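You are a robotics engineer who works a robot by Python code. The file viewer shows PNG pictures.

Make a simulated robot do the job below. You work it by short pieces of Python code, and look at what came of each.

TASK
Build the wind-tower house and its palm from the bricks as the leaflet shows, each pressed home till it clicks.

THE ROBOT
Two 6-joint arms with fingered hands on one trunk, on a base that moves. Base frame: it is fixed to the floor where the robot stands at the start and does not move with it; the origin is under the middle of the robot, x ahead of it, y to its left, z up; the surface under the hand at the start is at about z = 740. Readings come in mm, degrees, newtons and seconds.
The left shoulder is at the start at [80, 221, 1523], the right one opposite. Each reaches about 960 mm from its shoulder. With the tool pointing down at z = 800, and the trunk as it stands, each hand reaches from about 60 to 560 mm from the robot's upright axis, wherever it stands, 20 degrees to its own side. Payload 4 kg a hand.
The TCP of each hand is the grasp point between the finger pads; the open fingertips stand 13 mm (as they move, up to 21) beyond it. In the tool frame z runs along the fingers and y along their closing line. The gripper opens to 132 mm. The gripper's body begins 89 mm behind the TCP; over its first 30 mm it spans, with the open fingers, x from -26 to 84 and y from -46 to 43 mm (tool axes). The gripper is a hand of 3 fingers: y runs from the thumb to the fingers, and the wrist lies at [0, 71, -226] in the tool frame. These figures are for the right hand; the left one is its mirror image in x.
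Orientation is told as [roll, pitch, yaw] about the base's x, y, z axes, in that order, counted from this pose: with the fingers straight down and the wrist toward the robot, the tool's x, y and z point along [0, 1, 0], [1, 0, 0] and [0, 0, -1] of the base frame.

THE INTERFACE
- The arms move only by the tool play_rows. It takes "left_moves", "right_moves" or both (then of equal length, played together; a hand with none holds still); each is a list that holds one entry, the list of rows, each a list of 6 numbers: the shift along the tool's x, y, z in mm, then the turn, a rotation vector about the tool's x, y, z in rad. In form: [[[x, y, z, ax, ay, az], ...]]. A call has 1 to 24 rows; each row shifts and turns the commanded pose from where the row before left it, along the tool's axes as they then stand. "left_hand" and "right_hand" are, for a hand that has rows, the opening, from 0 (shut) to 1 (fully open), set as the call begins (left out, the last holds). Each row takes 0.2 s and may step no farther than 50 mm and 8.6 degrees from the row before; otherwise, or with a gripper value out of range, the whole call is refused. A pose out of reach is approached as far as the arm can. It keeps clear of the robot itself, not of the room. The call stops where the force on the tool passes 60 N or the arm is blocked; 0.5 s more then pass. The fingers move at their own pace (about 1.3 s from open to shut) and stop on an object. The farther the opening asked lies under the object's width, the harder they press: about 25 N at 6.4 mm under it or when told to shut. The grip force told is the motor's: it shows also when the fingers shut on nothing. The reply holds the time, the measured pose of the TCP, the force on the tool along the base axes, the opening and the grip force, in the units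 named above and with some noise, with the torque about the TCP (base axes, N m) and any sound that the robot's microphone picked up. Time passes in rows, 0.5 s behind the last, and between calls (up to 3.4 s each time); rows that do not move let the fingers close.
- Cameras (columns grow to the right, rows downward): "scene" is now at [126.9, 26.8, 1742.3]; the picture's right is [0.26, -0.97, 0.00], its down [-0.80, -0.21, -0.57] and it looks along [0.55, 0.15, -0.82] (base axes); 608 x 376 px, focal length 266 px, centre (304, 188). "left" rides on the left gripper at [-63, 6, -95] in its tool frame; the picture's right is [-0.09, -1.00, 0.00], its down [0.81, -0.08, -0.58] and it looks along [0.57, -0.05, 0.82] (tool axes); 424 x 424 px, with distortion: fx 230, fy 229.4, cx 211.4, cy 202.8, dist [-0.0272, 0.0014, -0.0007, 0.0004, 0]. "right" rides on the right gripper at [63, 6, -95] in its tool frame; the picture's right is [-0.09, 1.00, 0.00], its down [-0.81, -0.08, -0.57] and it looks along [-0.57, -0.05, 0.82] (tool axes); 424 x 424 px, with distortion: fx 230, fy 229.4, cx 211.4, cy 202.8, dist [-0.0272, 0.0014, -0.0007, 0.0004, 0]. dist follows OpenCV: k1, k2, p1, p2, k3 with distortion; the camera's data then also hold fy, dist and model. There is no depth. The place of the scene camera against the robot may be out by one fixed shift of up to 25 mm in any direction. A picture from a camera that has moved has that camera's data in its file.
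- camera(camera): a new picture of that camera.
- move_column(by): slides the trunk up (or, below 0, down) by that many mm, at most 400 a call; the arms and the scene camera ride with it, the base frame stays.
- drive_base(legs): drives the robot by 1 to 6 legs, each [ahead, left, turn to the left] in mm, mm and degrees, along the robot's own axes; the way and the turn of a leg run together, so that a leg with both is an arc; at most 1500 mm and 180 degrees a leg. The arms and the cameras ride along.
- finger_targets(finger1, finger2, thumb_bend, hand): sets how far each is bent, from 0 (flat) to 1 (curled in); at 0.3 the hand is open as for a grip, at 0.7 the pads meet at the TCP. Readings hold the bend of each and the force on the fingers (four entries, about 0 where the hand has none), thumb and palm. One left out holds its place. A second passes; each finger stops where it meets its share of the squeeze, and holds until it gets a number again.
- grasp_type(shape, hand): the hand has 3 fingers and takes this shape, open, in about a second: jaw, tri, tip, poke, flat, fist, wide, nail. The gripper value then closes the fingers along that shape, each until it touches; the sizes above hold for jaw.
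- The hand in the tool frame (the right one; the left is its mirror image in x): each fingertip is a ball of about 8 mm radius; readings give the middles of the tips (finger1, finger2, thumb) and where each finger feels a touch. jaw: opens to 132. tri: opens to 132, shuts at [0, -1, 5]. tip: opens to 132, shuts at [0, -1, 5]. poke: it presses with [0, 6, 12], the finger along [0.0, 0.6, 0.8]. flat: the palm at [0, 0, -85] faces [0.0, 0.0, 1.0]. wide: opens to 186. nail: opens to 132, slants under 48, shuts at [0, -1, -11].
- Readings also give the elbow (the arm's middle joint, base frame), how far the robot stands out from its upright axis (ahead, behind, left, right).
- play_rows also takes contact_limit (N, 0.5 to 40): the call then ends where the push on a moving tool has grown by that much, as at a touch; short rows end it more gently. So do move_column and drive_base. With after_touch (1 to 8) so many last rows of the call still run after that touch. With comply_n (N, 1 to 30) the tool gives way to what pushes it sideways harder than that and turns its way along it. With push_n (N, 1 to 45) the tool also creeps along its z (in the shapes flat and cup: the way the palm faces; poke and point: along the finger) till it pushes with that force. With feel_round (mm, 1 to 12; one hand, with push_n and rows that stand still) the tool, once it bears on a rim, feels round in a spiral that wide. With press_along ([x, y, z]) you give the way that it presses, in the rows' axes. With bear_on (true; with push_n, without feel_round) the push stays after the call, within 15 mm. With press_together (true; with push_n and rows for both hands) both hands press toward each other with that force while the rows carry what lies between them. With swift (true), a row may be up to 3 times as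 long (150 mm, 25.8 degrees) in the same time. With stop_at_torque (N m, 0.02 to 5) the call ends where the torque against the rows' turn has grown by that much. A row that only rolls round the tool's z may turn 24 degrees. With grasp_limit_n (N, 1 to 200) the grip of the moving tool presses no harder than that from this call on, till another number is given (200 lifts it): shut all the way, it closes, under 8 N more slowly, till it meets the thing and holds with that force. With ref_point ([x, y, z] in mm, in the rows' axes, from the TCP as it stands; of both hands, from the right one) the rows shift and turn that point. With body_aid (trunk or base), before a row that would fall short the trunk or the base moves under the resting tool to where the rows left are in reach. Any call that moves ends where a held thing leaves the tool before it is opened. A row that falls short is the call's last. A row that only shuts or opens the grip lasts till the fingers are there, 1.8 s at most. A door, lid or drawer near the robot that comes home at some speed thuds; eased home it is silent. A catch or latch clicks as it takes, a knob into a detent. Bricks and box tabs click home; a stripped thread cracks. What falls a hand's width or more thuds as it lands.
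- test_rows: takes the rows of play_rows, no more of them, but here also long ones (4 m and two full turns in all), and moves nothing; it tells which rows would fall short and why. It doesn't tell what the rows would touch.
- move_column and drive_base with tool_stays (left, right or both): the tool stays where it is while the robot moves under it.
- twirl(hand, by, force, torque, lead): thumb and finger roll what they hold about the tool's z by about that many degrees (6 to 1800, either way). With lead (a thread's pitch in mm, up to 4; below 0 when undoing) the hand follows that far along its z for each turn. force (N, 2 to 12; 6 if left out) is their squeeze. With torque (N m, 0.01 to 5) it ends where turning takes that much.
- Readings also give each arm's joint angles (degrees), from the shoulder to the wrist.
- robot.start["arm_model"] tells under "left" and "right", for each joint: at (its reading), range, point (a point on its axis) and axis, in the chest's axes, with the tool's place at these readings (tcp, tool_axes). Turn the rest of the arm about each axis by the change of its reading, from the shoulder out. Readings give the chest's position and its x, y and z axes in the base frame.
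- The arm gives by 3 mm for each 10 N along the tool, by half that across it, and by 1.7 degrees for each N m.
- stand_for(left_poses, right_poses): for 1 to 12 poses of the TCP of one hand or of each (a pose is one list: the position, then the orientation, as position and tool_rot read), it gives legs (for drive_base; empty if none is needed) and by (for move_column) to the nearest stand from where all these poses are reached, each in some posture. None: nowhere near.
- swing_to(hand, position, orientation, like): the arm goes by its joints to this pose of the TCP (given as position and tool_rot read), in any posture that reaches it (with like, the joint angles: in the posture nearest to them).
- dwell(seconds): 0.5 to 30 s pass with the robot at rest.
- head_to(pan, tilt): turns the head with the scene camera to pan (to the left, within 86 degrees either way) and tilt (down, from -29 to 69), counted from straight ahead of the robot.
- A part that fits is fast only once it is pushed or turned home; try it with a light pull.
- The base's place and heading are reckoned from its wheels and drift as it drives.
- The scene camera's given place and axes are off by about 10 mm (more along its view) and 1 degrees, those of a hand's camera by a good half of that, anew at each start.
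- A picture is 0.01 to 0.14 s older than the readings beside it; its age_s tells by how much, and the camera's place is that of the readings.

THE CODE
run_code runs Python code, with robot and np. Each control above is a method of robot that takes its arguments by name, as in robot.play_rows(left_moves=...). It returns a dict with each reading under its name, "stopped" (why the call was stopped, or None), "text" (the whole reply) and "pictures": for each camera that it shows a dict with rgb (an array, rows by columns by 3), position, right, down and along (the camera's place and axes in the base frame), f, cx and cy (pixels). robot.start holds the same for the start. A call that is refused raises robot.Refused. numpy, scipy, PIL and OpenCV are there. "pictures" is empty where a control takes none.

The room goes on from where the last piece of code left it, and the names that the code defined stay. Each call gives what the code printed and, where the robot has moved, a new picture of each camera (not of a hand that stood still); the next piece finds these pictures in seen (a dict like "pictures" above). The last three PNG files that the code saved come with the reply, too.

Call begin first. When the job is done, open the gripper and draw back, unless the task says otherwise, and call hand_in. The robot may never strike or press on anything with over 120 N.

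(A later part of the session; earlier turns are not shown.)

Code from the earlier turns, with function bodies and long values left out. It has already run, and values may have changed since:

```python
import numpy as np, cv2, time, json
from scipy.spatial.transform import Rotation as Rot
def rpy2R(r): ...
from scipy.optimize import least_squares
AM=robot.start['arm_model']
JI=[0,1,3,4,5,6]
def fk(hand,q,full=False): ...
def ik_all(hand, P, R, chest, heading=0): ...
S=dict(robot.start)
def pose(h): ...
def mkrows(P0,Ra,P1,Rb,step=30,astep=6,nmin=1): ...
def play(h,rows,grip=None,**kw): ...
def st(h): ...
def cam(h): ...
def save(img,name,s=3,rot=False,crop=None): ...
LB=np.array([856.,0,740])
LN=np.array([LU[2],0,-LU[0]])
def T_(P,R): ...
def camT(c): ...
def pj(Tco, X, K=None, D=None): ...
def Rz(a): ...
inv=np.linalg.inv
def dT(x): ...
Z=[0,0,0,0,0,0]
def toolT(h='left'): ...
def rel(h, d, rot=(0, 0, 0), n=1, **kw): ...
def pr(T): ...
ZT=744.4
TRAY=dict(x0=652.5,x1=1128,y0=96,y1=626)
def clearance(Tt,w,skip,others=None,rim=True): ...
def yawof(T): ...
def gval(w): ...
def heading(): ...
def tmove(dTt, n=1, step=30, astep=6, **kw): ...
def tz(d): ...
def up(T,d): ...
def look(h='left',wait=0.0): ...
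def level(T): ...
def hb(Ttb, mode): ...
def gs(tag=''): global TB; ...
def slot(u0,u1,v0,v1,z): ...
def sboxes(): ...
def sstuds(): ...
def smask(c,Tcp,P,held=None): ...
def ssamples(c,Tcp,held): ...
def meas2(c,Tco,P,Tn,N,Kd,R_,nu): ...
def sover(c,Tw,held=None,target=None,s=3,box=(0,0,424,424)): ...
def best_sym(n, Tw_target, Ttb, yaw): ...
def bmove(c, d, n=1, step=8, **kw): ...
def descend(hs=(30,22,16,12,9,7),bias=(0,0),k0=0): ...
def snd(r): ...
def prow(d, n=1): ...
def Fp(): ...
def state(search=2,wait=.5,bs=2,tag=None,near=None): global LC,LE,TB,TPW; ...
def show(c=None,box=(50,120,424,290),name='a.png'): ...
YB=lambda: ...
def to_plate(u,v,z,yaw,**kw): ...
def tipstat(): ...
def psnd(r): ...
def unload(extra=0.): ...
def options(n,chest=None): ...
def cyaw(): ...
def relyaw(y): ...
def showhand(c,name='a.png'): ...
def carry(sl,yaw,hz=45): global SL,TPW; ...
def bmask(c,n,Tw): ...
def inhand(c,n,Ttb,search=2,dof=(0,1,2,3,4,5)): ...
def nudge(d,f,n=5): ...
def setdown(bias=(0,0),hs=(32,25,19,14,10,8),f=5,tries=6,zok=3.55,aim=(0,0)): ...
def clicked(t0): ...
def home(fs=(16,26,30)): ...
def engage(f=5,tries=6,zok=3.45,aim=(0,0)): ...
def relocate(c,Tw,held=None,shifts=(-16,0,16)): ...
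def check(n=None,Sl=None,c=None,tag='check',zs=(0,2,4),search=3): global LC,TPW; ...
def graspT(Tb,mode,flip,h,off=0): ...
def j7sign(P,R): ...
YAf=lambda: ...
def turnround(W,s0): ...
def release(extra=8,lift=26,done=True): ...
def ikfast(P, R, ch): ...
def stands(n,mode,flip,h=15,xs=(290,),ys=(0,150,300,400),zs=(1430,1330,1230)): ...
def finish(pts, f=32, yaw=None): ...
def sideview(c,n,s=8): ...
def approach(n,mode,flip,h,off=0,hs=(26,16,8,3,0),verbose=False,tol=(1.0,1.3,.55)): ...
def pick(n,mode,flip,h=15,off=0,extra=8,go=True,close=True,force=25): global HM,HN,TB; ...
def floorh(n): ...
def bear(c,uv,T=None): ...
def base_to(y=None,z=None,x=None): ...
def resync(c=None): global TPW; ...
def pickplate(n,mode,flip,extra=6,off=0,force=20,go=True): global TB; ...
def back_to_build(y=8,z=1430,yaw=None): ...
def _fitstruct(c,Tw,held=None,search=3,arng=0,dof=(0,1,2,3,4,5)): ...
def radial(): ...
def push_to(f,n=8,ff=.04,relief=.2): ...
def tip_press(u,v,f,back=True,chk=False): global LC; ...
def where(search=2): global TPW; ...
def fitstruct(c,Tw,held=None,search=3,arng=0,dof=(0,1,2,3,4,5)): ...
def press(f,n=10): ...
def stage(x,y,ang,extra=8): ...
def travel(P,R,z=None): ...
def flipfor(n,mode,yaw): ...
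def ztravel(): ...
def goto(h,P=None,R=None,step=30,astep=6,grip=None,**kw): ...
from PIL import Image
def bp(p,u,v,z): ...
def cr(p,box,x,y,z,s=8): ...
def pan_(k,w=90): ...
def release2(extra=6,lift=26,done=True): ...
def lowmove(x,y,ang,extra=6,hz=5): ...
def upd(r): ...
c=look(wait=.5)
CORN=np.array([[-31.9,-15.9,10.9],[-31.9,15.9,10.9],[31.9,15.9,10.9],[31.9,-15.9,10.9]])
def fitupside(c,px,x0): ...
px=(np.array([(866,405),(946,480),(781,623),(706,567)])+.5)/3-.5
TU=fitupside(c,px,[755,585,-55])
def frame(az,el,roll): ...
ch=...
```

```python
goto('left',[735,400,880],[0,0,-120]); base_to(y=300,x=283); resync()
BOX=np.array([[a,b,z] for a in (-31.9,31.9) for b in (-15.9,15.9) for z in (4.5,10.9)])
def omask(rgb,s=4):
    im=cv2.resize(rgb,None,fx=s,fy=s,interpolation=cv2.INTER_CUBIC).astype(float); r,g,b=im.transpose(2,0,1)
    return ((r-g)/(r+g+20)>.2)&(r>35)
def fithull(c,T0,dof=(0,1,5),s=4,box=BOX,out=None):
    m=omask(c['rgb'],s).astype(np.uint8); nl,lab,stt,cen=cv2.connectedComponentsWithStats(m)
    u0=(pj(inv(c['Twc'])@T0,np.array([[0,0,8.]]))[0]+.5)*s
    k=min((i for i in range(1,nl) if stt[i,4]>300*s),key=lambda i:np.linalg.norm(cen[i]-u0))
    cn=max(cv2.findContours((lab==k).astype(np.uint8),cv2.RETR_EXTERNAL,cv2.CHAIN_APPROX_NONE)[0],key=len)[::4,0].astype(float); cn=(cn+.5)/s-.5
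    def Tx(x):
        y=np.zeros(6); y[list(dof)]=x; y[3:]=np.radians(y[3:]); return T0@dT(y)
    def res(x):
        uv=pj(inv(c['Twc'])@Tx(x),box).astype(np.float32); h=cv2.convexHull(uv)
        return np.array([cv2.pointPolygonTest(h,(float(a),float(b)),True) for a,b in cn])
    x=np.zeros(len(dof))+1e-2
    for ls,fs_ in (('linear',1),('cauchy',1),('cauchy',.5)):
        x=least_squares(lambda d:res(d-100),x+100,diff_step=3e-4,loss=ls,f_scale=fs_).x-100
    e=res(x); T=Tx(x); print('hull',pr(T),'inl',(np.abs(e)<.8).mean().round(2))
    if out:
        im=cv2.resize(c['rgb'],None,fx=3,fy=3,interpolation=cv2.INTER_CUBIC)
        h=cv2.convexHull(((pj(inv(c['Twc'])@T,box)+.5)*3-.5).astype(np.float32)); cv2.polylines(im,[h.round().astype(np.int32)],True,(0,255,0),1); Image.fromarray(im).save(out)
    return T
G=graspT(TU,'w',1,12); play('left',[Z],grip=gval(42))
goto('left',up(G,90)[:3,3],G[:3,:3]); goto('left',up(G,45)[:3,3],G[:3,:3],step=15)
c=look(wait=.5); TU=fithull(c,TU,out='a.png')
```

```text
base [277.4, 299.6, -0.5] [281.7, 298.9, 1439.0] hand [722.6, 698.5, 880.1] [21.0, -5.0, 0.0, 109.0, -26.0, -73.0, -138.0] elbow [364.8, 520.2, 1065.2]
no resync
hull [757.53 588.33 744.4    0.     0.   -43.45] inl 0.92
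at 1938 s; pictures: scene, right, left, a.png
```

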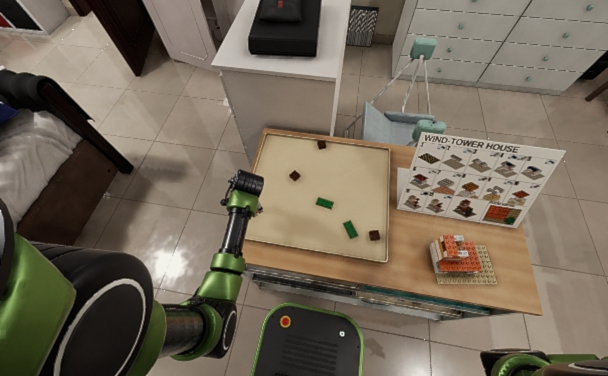

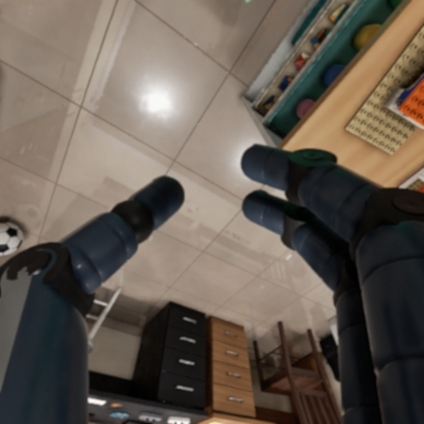

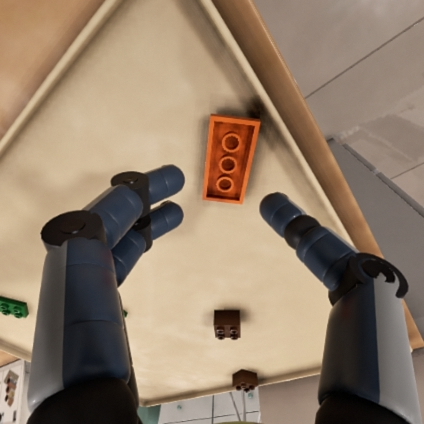

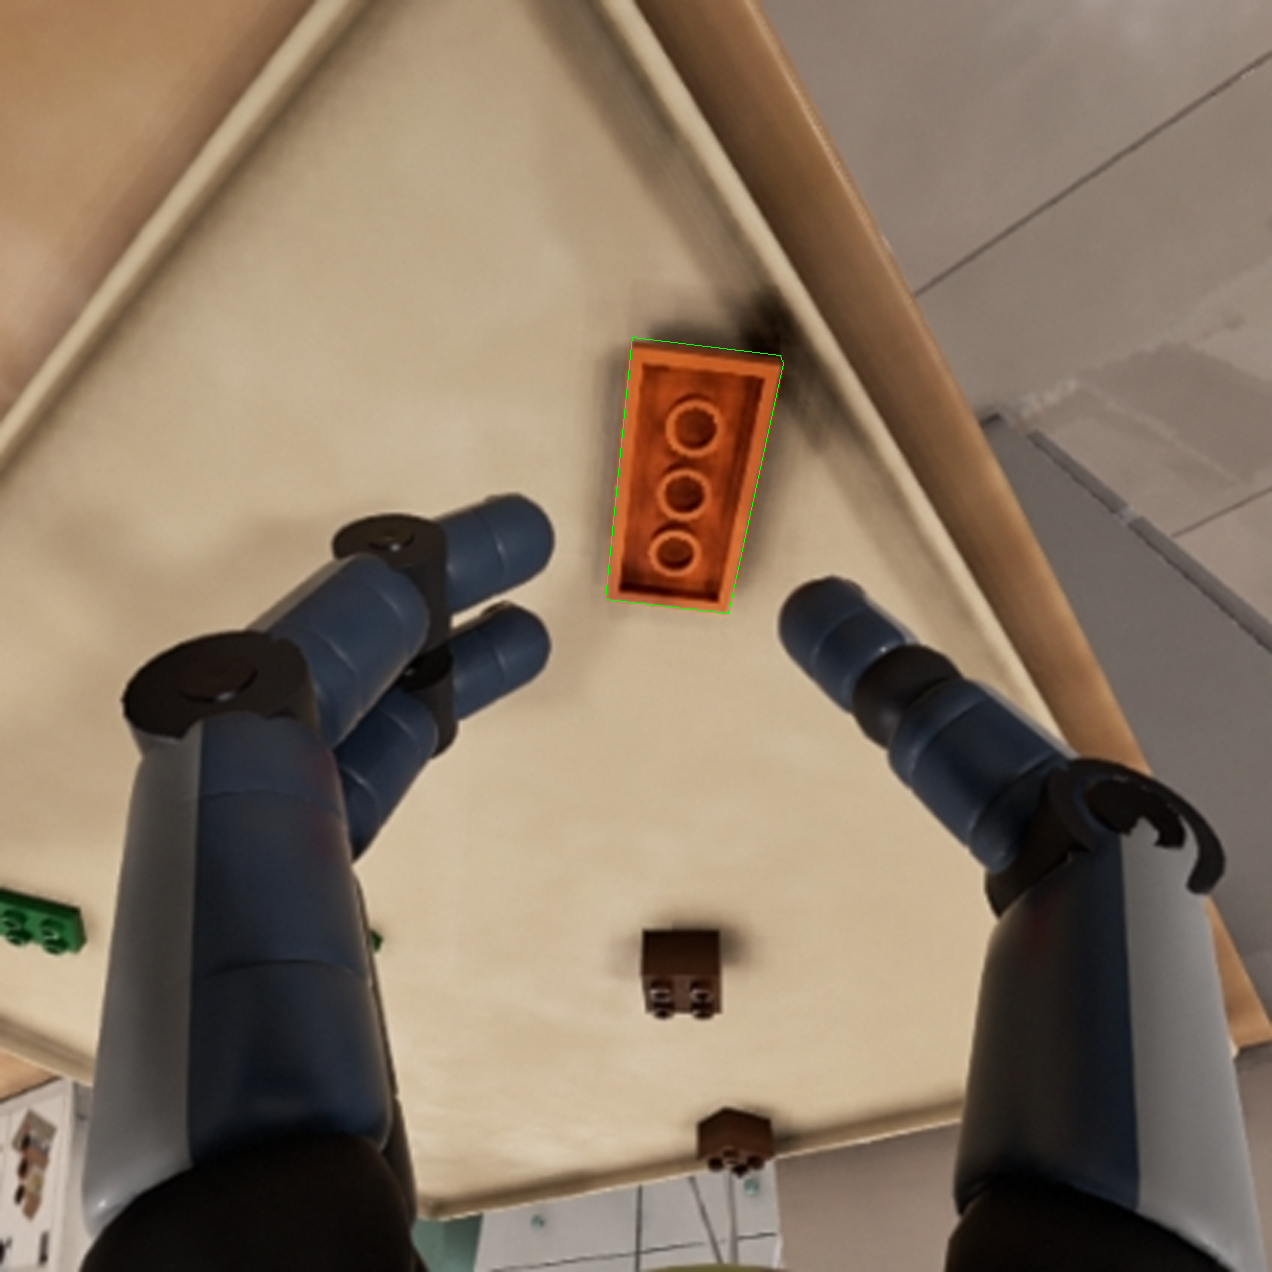

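```python
play('left',[Z]*2,grip=gval(38))
for hh in (25,12,5):
    G=graspT(TU,'w',1,12); r=tmove(inv(c['toolm'])@up(G,hh),step=8,contact_limit=4); c=look(wait=.5); TU=fithull(c,TU)
G=graspT(TU,'w',1,12); r=tmove(inv(c['toolm'])@up(G,2),step=8,contact_limit=3)
play('left',[Z]*12,push_n=1.5); c=look(); TU=fithull(c,TU); print(hb(inv(c['toolm'])@TU,''),S['left_mean force'])
play('left',[Z]*12,grip=gval(16),grasp_limit_n=8); print(S['left_grip_width'],S['left_finger forces'],S['left_fingertips'],S['left_touch'],S['left_wrist_force'])
tmove(tz(-5),n=2); c=look(wait=.5); T=fithull(c,up(TU,5),dof=(0,1,2,5),out='a.png'); TB=inv(c['toolm'])@T; print(hb(TB,''),S['left_grip_width'],S['left_finger forces'],S['left_touch'])
```

```text
hull [757.24 588.35 744.4    0.     0.   -43.4 ] inl 0.83
hull [758.49 587.58 744.4    0.     0.   -43.03] inl 0.79
hull [758.64 588.33 744.4    0.     0.   -43.16] inl 0.48
hull [758.26 588.51 744.4    0.     0.   -43.13] inl 0.52
[-0.29 -0.35 16.18  2.4  -0.1  -0.26] [-0.15, 0.06, 0.66]
29.1 [3.5, 3.5, 0.0, 0.0, 6.8, 0.1] [[-12.1, 21.7, 4.8], [12.1, 21.9, 4.5], [-1.1, -22.4, 4.2]] [[-12.4, 16.1, 5.4], [10.4, 15.9, 4.4], [-0.5, -15.2, 4.4]] [0.1, 0.5, 0.5]
hull [756.75 588.35 748.98   0.     0.   -43.92] inl 0.62
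[-0.12 -0.74 16.81  2.4  -0.14  0.54] 29.1 [3.4, 3.4, 0.1, 0.0, 6.8, 0.0] [[-12.4, 16.2, 4.9], [11.0, 16.0, 5.3], [-0.9, -16.0, 4.4]]
at 1952 s; pictures: scene, left, a.png
```

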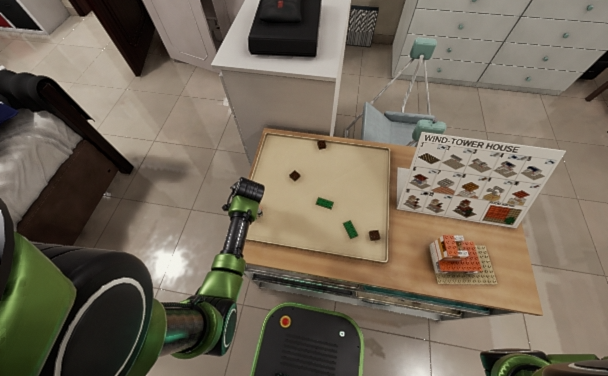

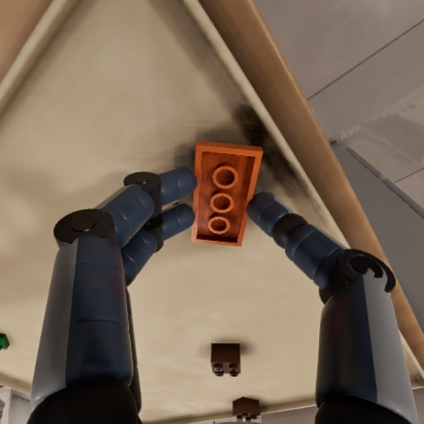

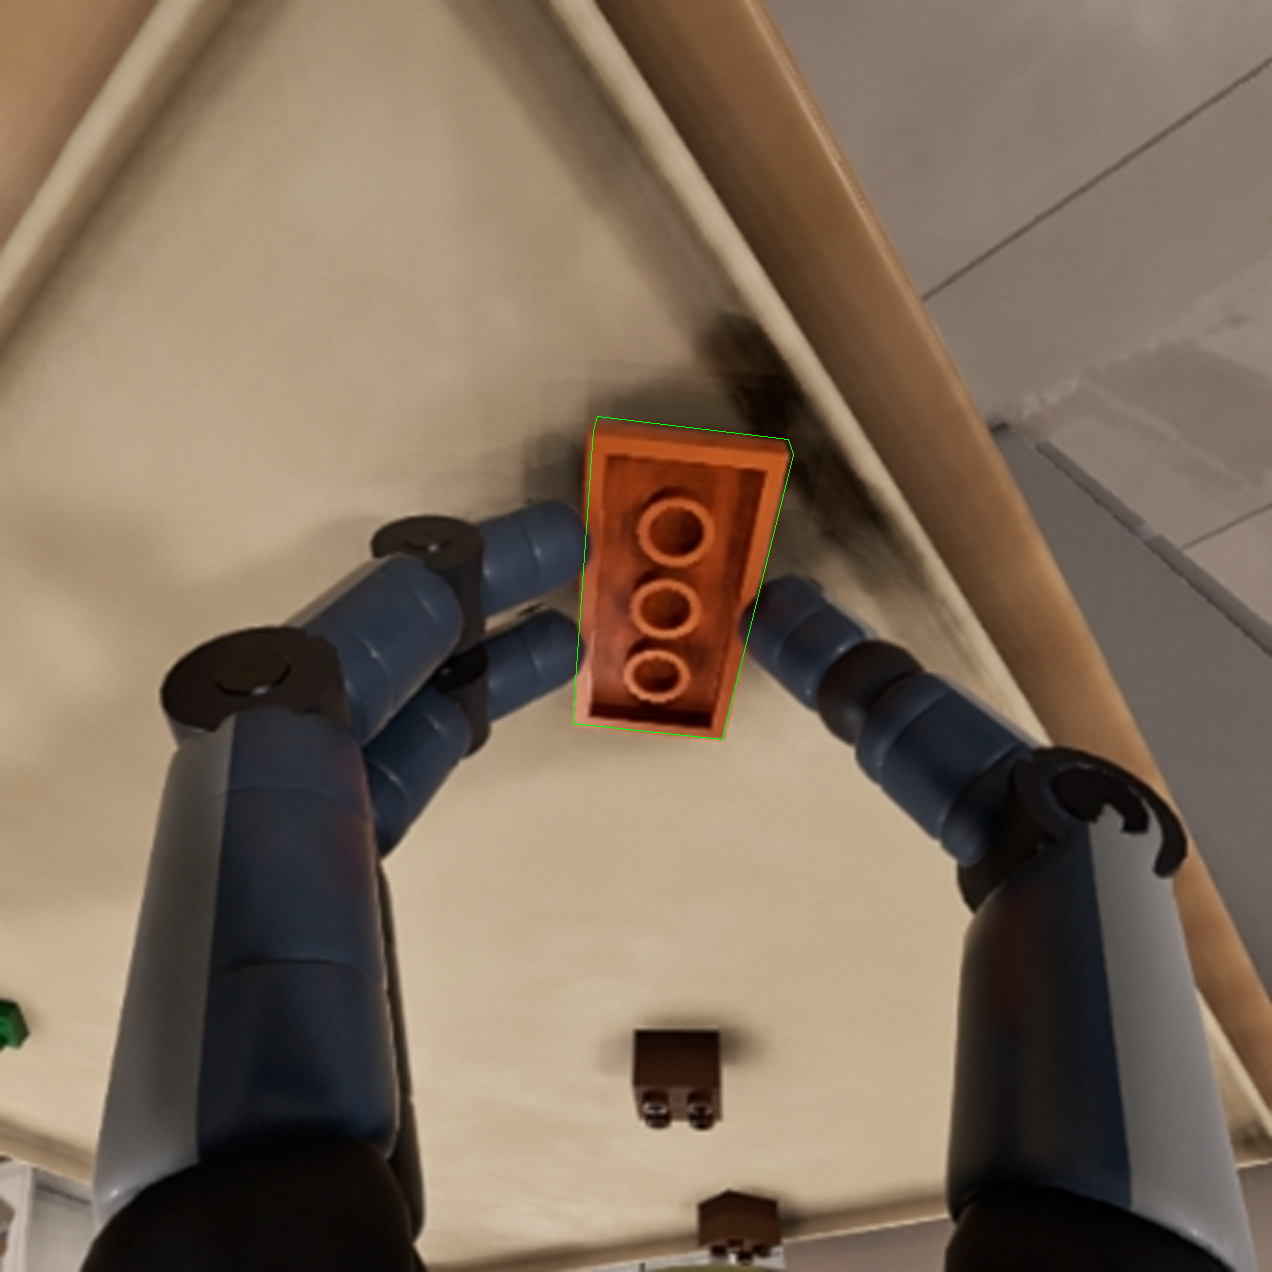

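```python
Tt=T_([770,430,ZT],Rz(-15)); G=Tt@inv(TB)
r=tmove(inv(look()['toolm'])@up(G,6),n=16,contact_limit=3); print(r['stopped'])
def hs_(tag):
    global TB
    c=look(wait=.5); T=fithull(c,c['toolm']@TB,dof=(0,1,2,5)); TB=inv(c['toolm'])@T; print(tag,hb(TB,''),S['left_grip_width'],S['left_finger forces'],S['left_touch']); return c
hs_('moved')
play('left',[Z]*6,grip=gval(16),grasp_limit_n=15); hs_('15N')
play('left',[[0,0,-12,0,0,0],[0,0,12,0,0,0]]*5+[[20,0,0,0,0,0],[-20,0,0,0,0,0]]*3); hs_('shaken')
upd(robot.dwell(seconds=8)); c=hs_('waited')
play('left',[Z]*16,push_n=1.5); c=hs_('down'); TU=level(c['toolm']@TB); TU[2,3]=ZT
play('left',[Z]*4,grip=gval(40)); rel('left',[0,0,40],n=4); c=look(wait=.5); TU=fithull(c,TU,out='a.png'); resync(c)
```

```text
None
hull [772.77 429.1  750.85   0.04   0.24 -14.27] inl 0.67
moved [-0.06 -0.66 16.75  2.4  -0.13  0.14] 29.1 [3.4, 3.4, 0.0, 0.1, 6.9, 0.0] [[-11.8, 15.7, 5.2], [11.4, 15.8, 5.2], [0.1, -16.1, 3.3]]
hull [772.67 428.99 751.25   0.04   0.25 -14.17] inl 0.67
15N [-0.1  -0.42 16.33  2.4  -0.13  0.05] 29.2 [6.6, 6.8, 0.0, 0.0, 13.3, 0.0] [[-11.7, 16.0, 4.8], [11.4, 16.0, 5.6], [0.1, -15.7, 4.8]]
hull [771.22 428.19 749.02   0.03   0.24 -14.18] inl 0.6
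shaken [-0.16 -0.45 16.3   2.4  -0.13  0.02] 29.2 [6.5, 6.6, 0.0, 0.1, 13.1, 0.0] [[-11.4, 16.5, 5.5], [10.9, 16.1, 4.7], [0.4, -15.4, 4.6]]
hull [771.4  428.2  748.79   0.03   0.25 -14.24] inl 0.6
waited [-0.01 -0.5  16.46  2.4  -0.13  0.08] 29.2 [6.5, 6.7, 0.0, 0.0, 13.2, 0.0] [[-11.6, 16.6, 4.4], [10.8, 16.4, 4.1], [-0.4, -16.1, 4.5]]
hull [771.29 427.96 744.05   0.06   0.26 -14.04] inl 0.65
down [-0.29 -0.38 15.75  2.4  -0.13 -0.11] 29.5 [6.7, 6.9, 0.1, 0.0, 14.3, 0.0] [[-11.3, 16.0, 5.4], [11.0, 15.8, 5.2], [-0.1, -16.6, 3.9]]
hull [770.09 427.37 744.4    0.     0.   -13.59] inl 0.87
no resync
at 1981 s; pictures: scene, left, a.png
```

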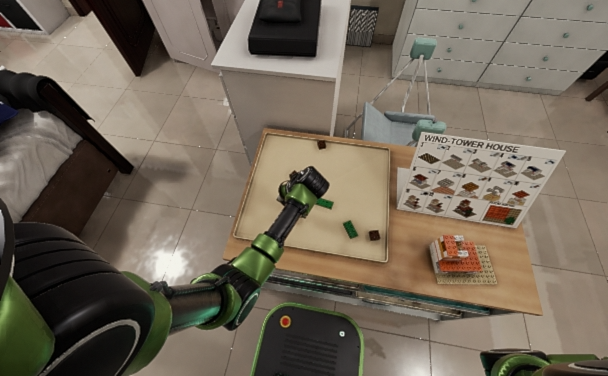

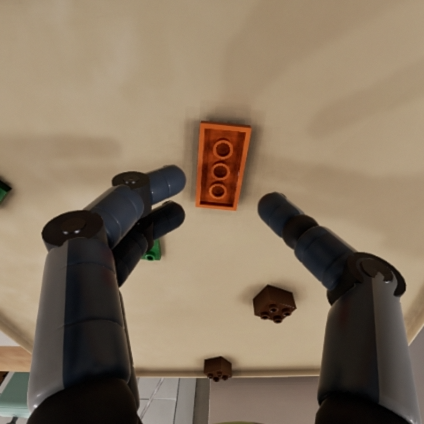

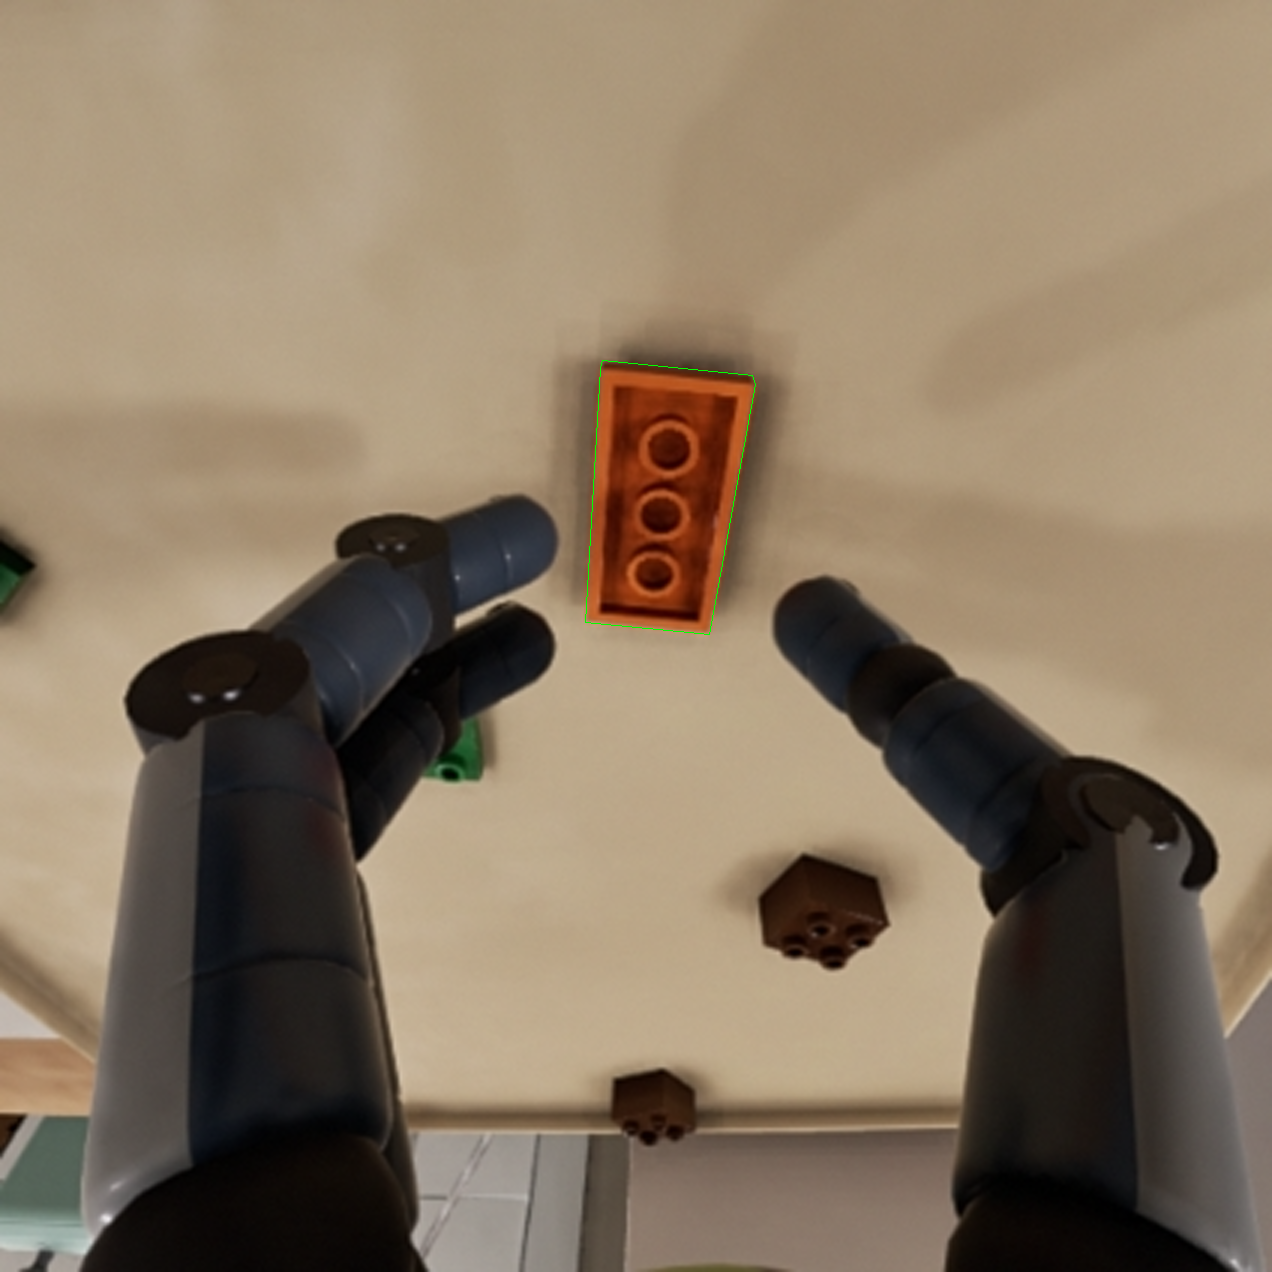

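```python
rel('left',[0,0,70],n=4); goto('left',[730,690,930],[0,0,-130])
def Rt(yaw,tilt): return Rot.from_euler('y',-tilt,degrees=True).as_matrix()@rpy2R([0,0,yaw])
print(S['right_position'],S['right_tool_rot'],S['chest position'])
path=[([600,-200,1080],Rt(39,20)),([760,60,1030],Rt(39,26)),([790,140,1000],Rt(0,30)),([790,160,1000],Rt(-45,24)),([790,200,980],Rt(-90,10)),([775,380,900],Rt(-104,0))]
for P,R in path: print(P,[(q.astype(int).tolist(),m) for q,m in ik_all('right',P,R,S['chest position']) if q[4]<0])
P0,Ra=pose('right'); rows=[]
for P,R in path:
    rows+=mkrows(P0,Ra,np.array(P,float),R,step=1e9,astep=1e9,nmin=4); P0,Ra=np.array(P,float),R
print(robot.test_rows(right_moves=[rows])['text'])
```

```text
[388.4, -342.6, 1101.6] [0.0, -0.2, 39.4] [281.8, 298.6, 1439.9]
[600, -200, 1080] [([47, 5, 136, -32, -126, -104], -11)]
[760, 60, 1030] [([-5, 4, 125, -33, -133, -51], -18)]
[790, 140, 1000] [([-10, 6, 117, 2, -134, 11], -19)]
[790, 160, 1000] [([-5, 6, 116, 33, -122, 62], -7)]
[790, 200, 980] [([-8, 6, 112, 39, -100, 108], 15)]
[775, 380, 900] [([-30, 13, 90, 28, -75, 134], 38)]
right hand would fall short: row 1, 2, 3, 4, 5, 6, 7, 8, 9, 10, 11, 12, 13, 14, 15, 16, 17, 18, 19, 20, 21, 22, 23, 24 (row 1: joint 5 at its end (1 is at the shoulder); short by 44.0 mm and 3.0 degrees; another posture of the arm reaches the last pose; with body_aid the robot looks for a place from which the rows are in reach)
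right fingertips at the last pose, as now bent (base frame): [[780.0, 358.0, 895.0], [757.0, 364.0, 895.0], [779.0, 403.0, 896.0]]
at 1985 s; pictures: scene, left
```

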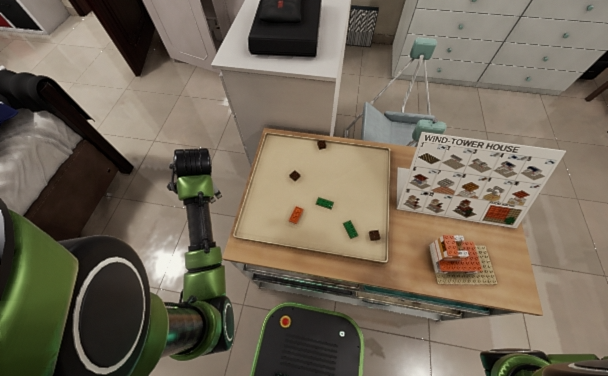

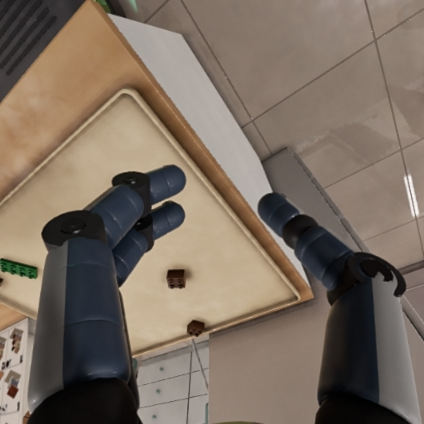

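```python
def fkW(h,q6):
    q=np.zeros(7); q[JI]=q6; p_,r_=fk(h,q); Rc=Rz(heading()); return np.array(S['chest position'])+Rc@p_,Rc@r_
def jpath(h,qs,dq=4.5):
    q0=np.array(S[h+'_joint angles'])[JI]; out=[]
    for q1 in qs:
        q1=np.array(q1,float); n=int(np.ceil(np.linalg.norm(q1-q0)/dq))
        out+=[fkW(h,q0+(q1-q0)*k/n) for k in range(1,n+1)]; q0=q1
    return out
def prows(h,ps):
    P0,Ra=pose(h); rows=[]
    for P,R in ps: rows+=mkrows(P0,Ra,P,R,45,8); P0,Ra=P,R
    return rows
def jmove(h,ps,**kw):
    for i in range(0,len(ps),16):
        rows=prows(h,ps[i:i+16])[:24]; t=robot.test_rows(**{h+'_moves':[rows]})['text']
        if 'every row' not in t: raise RuntimeError(t)
        r=play(h,rows,**kw)
        if r['stopped']: raise RuntimeError(r['stopped'])
print(fkW('right',np.array(S['right_joint angles'])[JI])[0],LB,LN)
ps=jpath('right',[[60,5,118,-30,-100,-120],[20,0,115,-15,-92,-60],[-12,2,105,10,-85,50],[-30,13,92,28,-76,134]])
for P,R in ps[::6]+ps[-1:]: print(P.round(),(P+R@[63,6,-95]).round(),(P+R@[0,71,-226]).round(),'leaflet',round(float(-(P-LB)@LN)))
```

```text
[ 387.897 -344.517 1102.777] [856.   0. 740.] [ 0.869  0.    -0.495]
[ 406. -345. 1090.] [ 367. -293. 1184.] [ 455. -297. 1317.] leaflet 564
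[ 518. -323. 1009.] [ 461. -275. 1096.] [ 531. -262. 1238.] leaflet 427
[ 645. -271.  987.] [ 568. -224. 1056.] [ 603. -206. 1211.] leaflet 306
[ 753. -188.  982.] [ 662. -143. 1035.] [ 660. -134. 1194.] leaflet 210
[828. -80. 982.] [ 729.  -39. 1021.] [ 697.  -52. 1177.] leaflet 144
[871. -30. 989.] [ 777.   24. 1024.] [ 716.  -10. 1167.] leaflet 110
[896.  19. 989.] [ 812.   85. 1030.] [ 730.   35. 1157.] leaflet 89
[903.  69. 978.] [ 835.  140. 1036.] [ 737.   81. 1147.] leaflet 77
[893. 122. 957.] [ 845.  190. 1035.] [ 739.  129. 1137.] leaflet 76
[876. 174. 936.] [ 855.  230. 1033.] [ 744.  174. 1132.] leaflet 79
[856. 233. 920.] [ 863.  267. 1028.] [ 754.  217. 1133.] leaflet 89
[820. 304. 910.] [ 856.  309. 1018.] [ 758.  263. 1135.] leaflet 115
[779. 371. 911.] [ 837.  350. 1007.] [ 758.  303. 1137.] leaflet 151
at 1985 s; pictures: none, as the robot has not moved
```

```python
ps=jpath('right',[[60,5,118,-30,-100,-120],[20,-6,121,-15,-94,-60],[-12,-6,115,10,-90,50],[-30,13,92,28,-76,134]])
print(min(-(P-LB)@LN for P,R in ps),min(P[2] for P,R in ps if P[1]<100))
jmove('right',ps); st('right'); print(S['right_elbow'])
```

```text
117.00191147691945 963.9536415125859
right P [779.4, 370.8, 910.3] rot [1.0, 0.2, -104.5] F [-0.6, 1.1, 0.1] w 25.6 gf 0.0 q [-30, 12, 0, 94, 28, -76, 134] stop None
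[459.0, 133.0, 1077.2]
at 2004 s; pictures: scene, right
```

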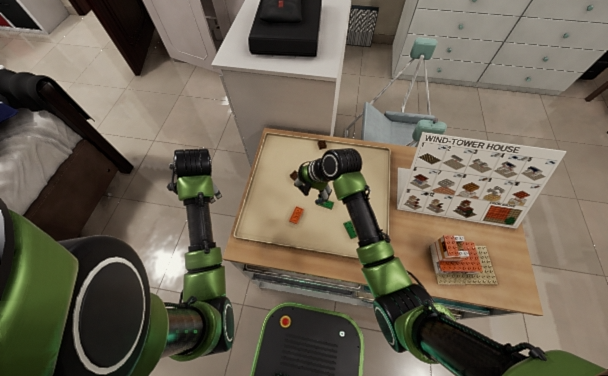

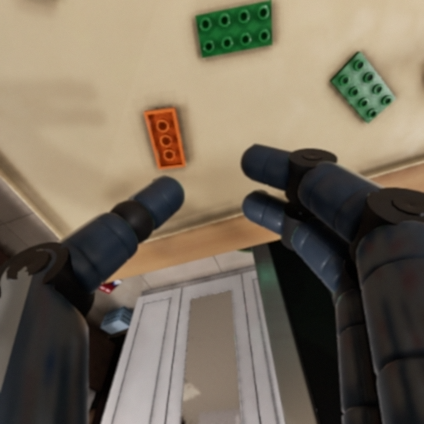

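```python
ROLL=2.5
G=graspT(TU,'w',1,12); play('right',[Z]*3,grip=46/132)
goto('right',up(G,60)[:3,3],G[:3,:3],step=20); goto('right',up(G,22)[:3,3],G[:3,:3],step=8,contact_limit=4); upd(robot.dwell(seconds=.5)); st('right')
cR=cam('right'); save(cR['rgb'],'a.png',3)
print(pr(G),S['right_fingertips'])
```

```text
right P [773.4, 426.5, 779.5] rot [0.0, -2.2, -103.5] F [0.0, -0.7, 0.4] w 45.6 gf 0.0 q [-36, 19, 0, 62, 30, -54, 128] stop None
[770.14 427.55 760.8  177.5    0.   -13.59] [[11.8, 31.6, 5.7], [-11.5, 30.5, 5.6], [0.1, -31.9, 4.2]]
at 2009 s; pictures: scene, right, a.png
```

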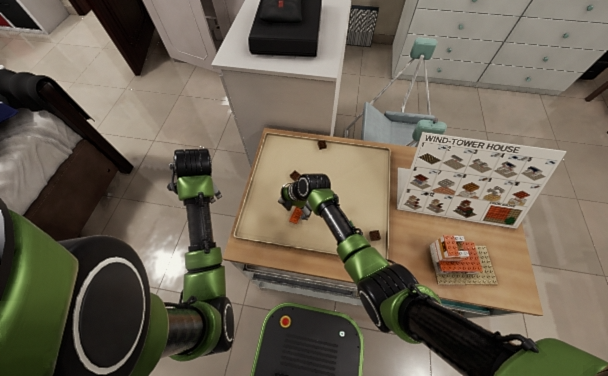

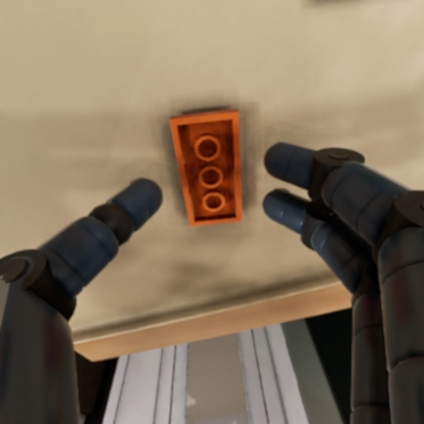

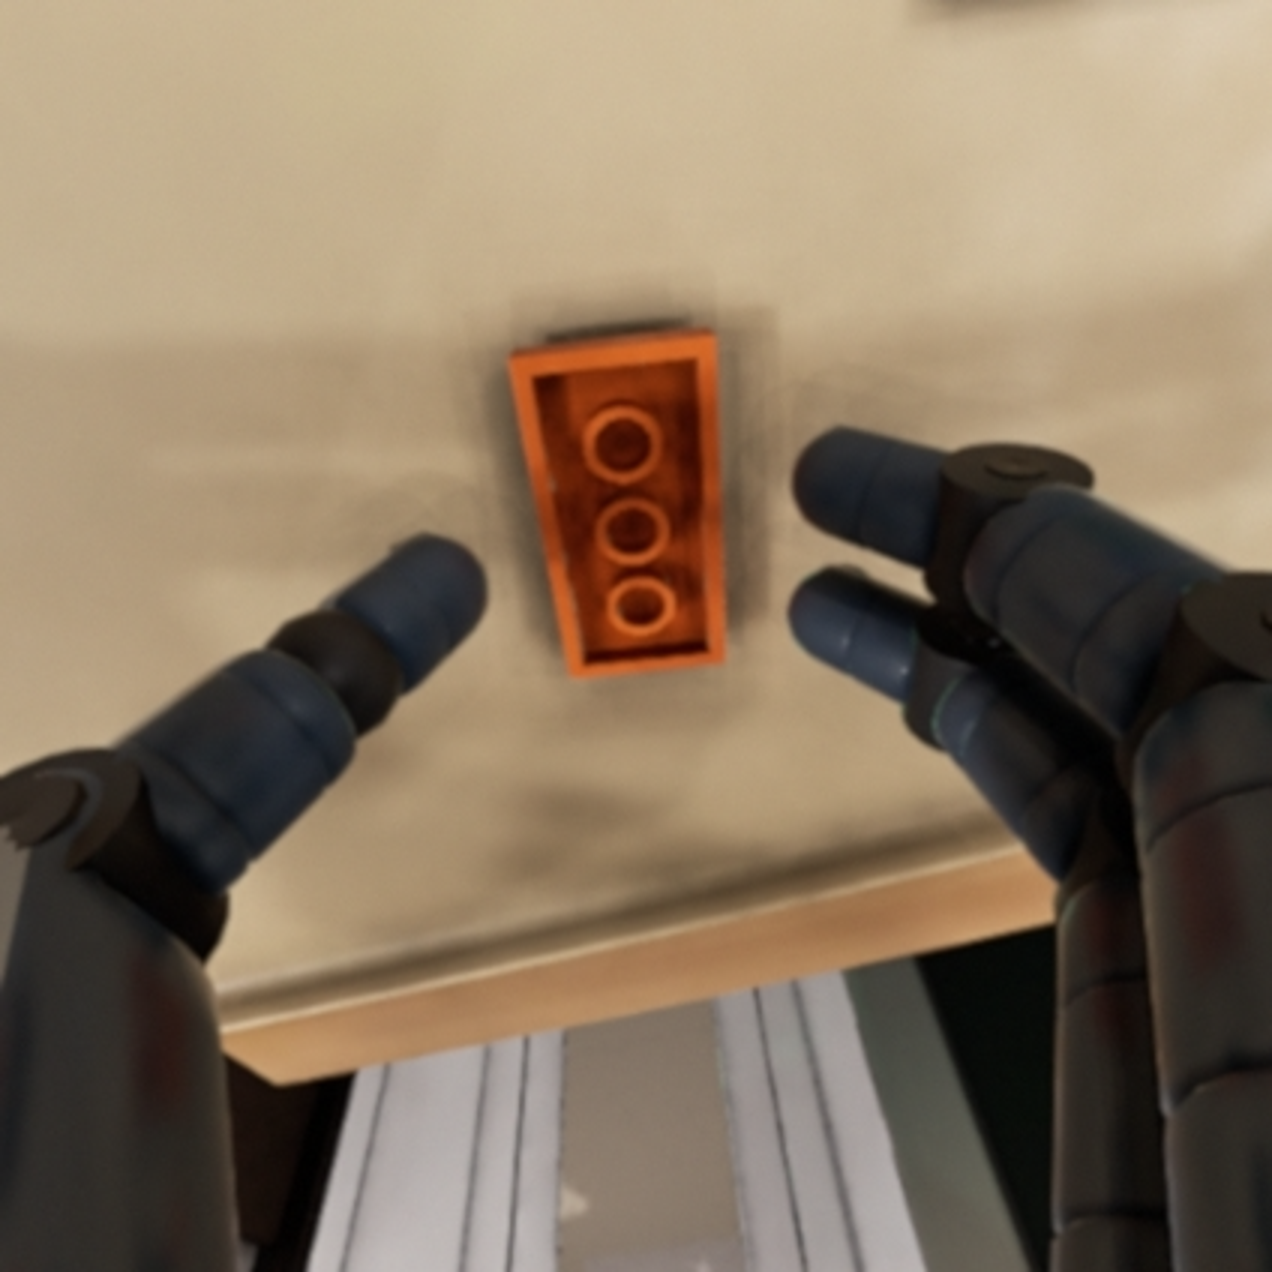

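```python
goto('right',up(G,10)[:3,3],G[:3,:3],step=6,contact_limit=3); upd(robot.dwell(seconds=.5)); st('right')
goto('right',up(G,3)[:3,3],G[:3,:3],step=4,contact_limit=3)
play('right',[Z]*12,push_n=1.5); st('right'); print(S['right_ft_torque'],S['right_mean force'])
cR=cam('right'); save(cR['rgb'],'a.png',6,crop=(120,100,320,270))
```

```text
right P [768.9, 429.3, 770.0] rot [0.1, -2.7, -103.5] F [1.0, -0.4, 0.2] w 45.6 gf 0.1 q [-37, 20, 0, 60, 29, -53, 128] stop None
right P [769.8, 424.8, 761.0] rot [0.0, -2.7, -104.1] F [-0.6, -0.7, 3.2] w 45.5 gf 0.1 q [-37, 20, 0, 58, 30, -52, 126] stop None
[0.1, -0.02, 0.04] [-0.09, -0.05, 0.86]
at 2014 s; pictures: scene, right, a.png
```

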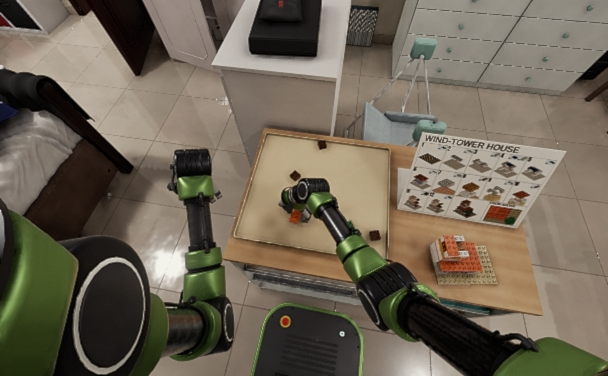

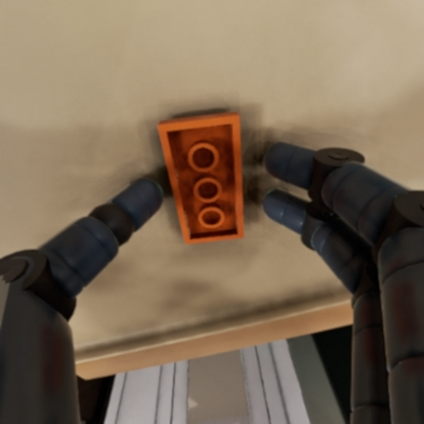

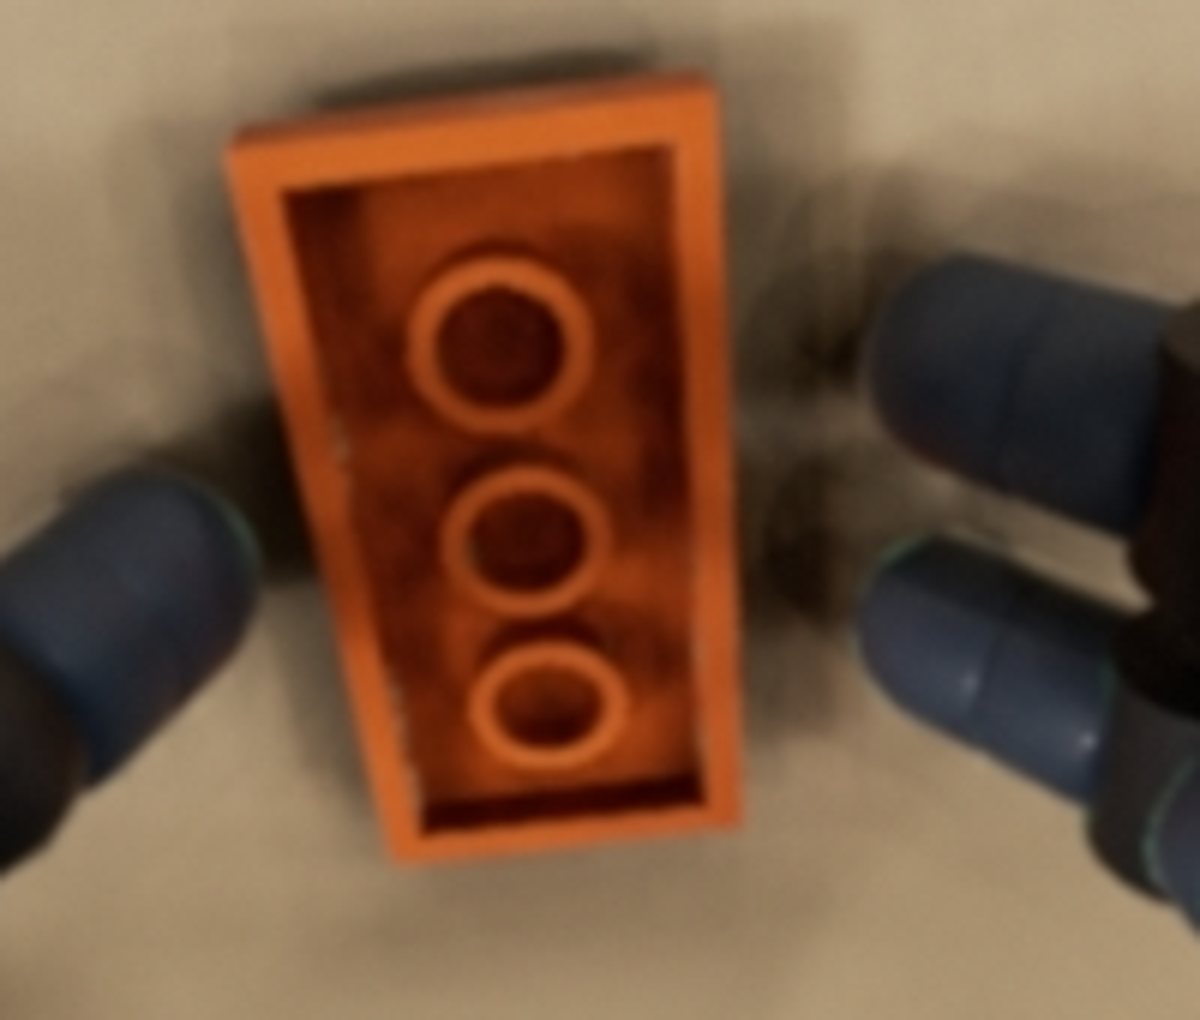

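```python
def rs(tag): print(tag,S['right_position'],S['right_grip_width'],S['right_finger forces'],S['right_fingertips'],S.get('right_touch'),S['right_wrist_force'])
play('right',[Z]*14,grip=16/132,grasp_limit_n=8); rs('shut')
play('right',[[0,0,-3,0,0,0]]*2+[Z]*2); rs('lift')
play('right',[Z]*6,grip=16/132,grasp_limit_n=15); rs('15N'); cA=cam('right')
play('right',[[0,0,-12,0,0,0],[0,0,12,0,0,0]]*5+[[20,0,0,0,0,0],[-20,0,0,0,0,0]]*3+[Z]*2); rs('shaken')
upd(robot.dwell(seconds=3)); cB=cam('right'); save(np.hstack([cA['rgb'][100:270,130:300],cB['rgb'][100:270,130:300]]),'a.png',5)
```

```text
shut [769.9, 424.6, 760.7] 29.1 [3.5, 3.4, 0.1, 0.0, 7.1, 0.0] [[12.4, 22.4, 5.6], [-11.3, 21.6, 5.4], [0.2, -22.9, 3.4]] [[11.8, 15.7, 6.6], [-11.7, 15.9, 6.5], [0.0, -16.3, 4.6]] [0.4, 0.9, 0.9]
lift [770.6, 427.5, 767.4] 29.1 [3.5, 3.5, 0.0, 0.1, 7.0, 0.0] [[12.4, 22.4, 5.6], [-11.3, 21.6, 5.4], [0.2, -22.9, 3.4]] [[12.2, 16.0, 5.4], [-11.9, 15.9, 6.4], [0.2, -16.3, 3.7]] [-0.4, -1.1, -1.0]
15N [770.7, 427.1, 767.4] 28.6 [6.3, 6.3, 0.1, 0.1, 13.2, 0.0] [[12.3, 21.5, 4.7], [-11.9, 21.1, 5.4], [0.2, -22.9, 3.4]] [[12.4, 16.0, 7.0], [-12.4, 16.0, 7.0], [0.0, -16.1, 3.5]] [-0.2, -0.1, 0.0]
shaken [773.0, 425.8, 767.7] 20.1 [0.0, 7.8, 0.0, 0.0, 6.3, 0.0] [[12.4, 8.6, 1.1], [-12.2, 18.7, 4.7], [0.2, -13.4, 1.2]] [None, [-8.6, 18.5, 14.1], [-4.6, -13.2, 10.7]] [0.9, -0.5, 1.7]
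at 2027 s; pictures: scene, right, a.png
```

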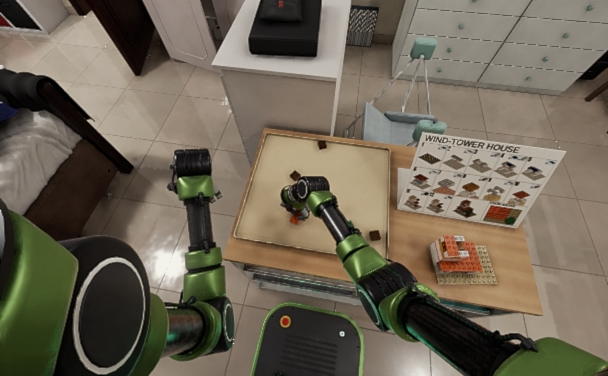

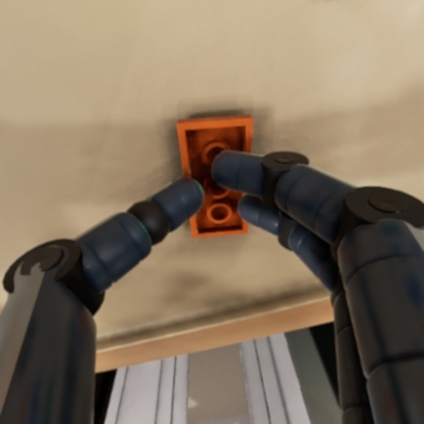

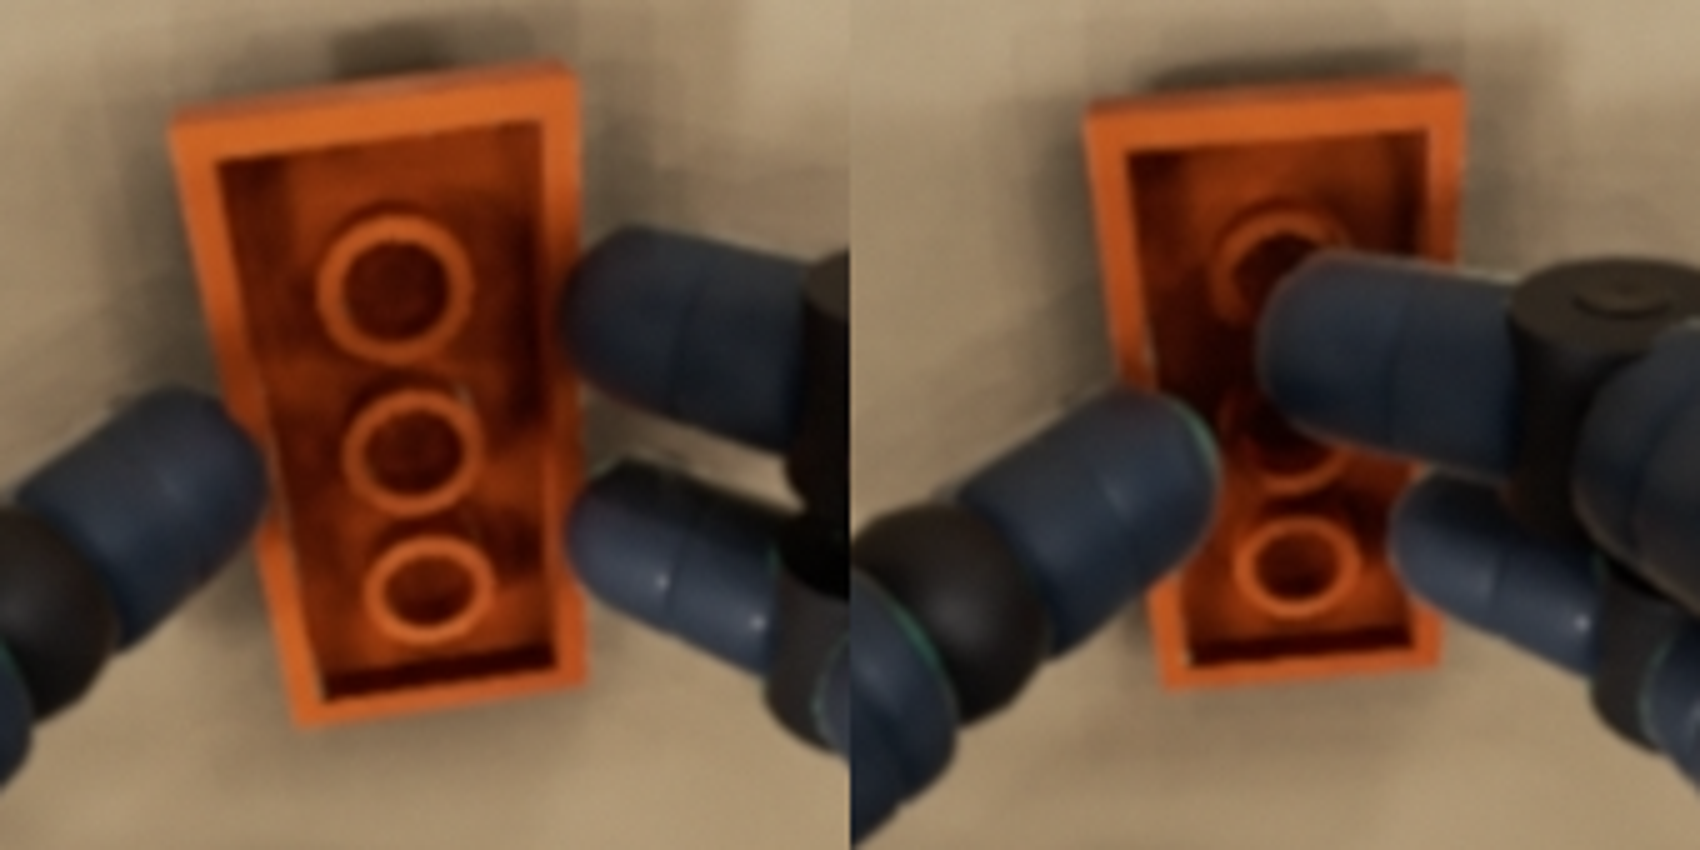

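```python
play('right',[Z]*5,grip=44/132,grasp_limit_n=15); rs('open')
rel('right',[0,0,8],n=2); upd(robot.dwell(seconds=.5)); st('right')
cR=cam('right'); save(cR['rgb'],'a.png',6,crop=(120,100,320,270))
cR['Twc']=camT(cR); T=fithull(cR,TU,out='b.png'); print(hb(inv(toolT('right'))@T,''))
```

```text
open [772.3, 426.0, 766.0] 44.8 [0.0, 0.1, 0.0, 0.0, 0.0, 0.0] [[11.5, 29.3, 5.1], [-12.1, 30.7, 5.0], [-0.2, -31.5, 4.5]] [None, [-8.7, 17.7, 13.8], [-4.6, -13.1, 10.4]] [-0.2, 0.0, 0.0]
right P [767.9, 425.6, 774.1] rot [0.0, -2.8, -104.0] F [0.0, 0.3, -0.1] w 44.8 gf 0.0 q [-37, 19, 0, 62, 29, -54, 128] stop None
hull [774.05 422.63 744.4    0.     0.   -17.55] inl 0.38
[ 6.69 -0.05 29.73  2.8  -0.09  3.55]
at 2030 s; pictures: scene, right, a.png, b.png
```

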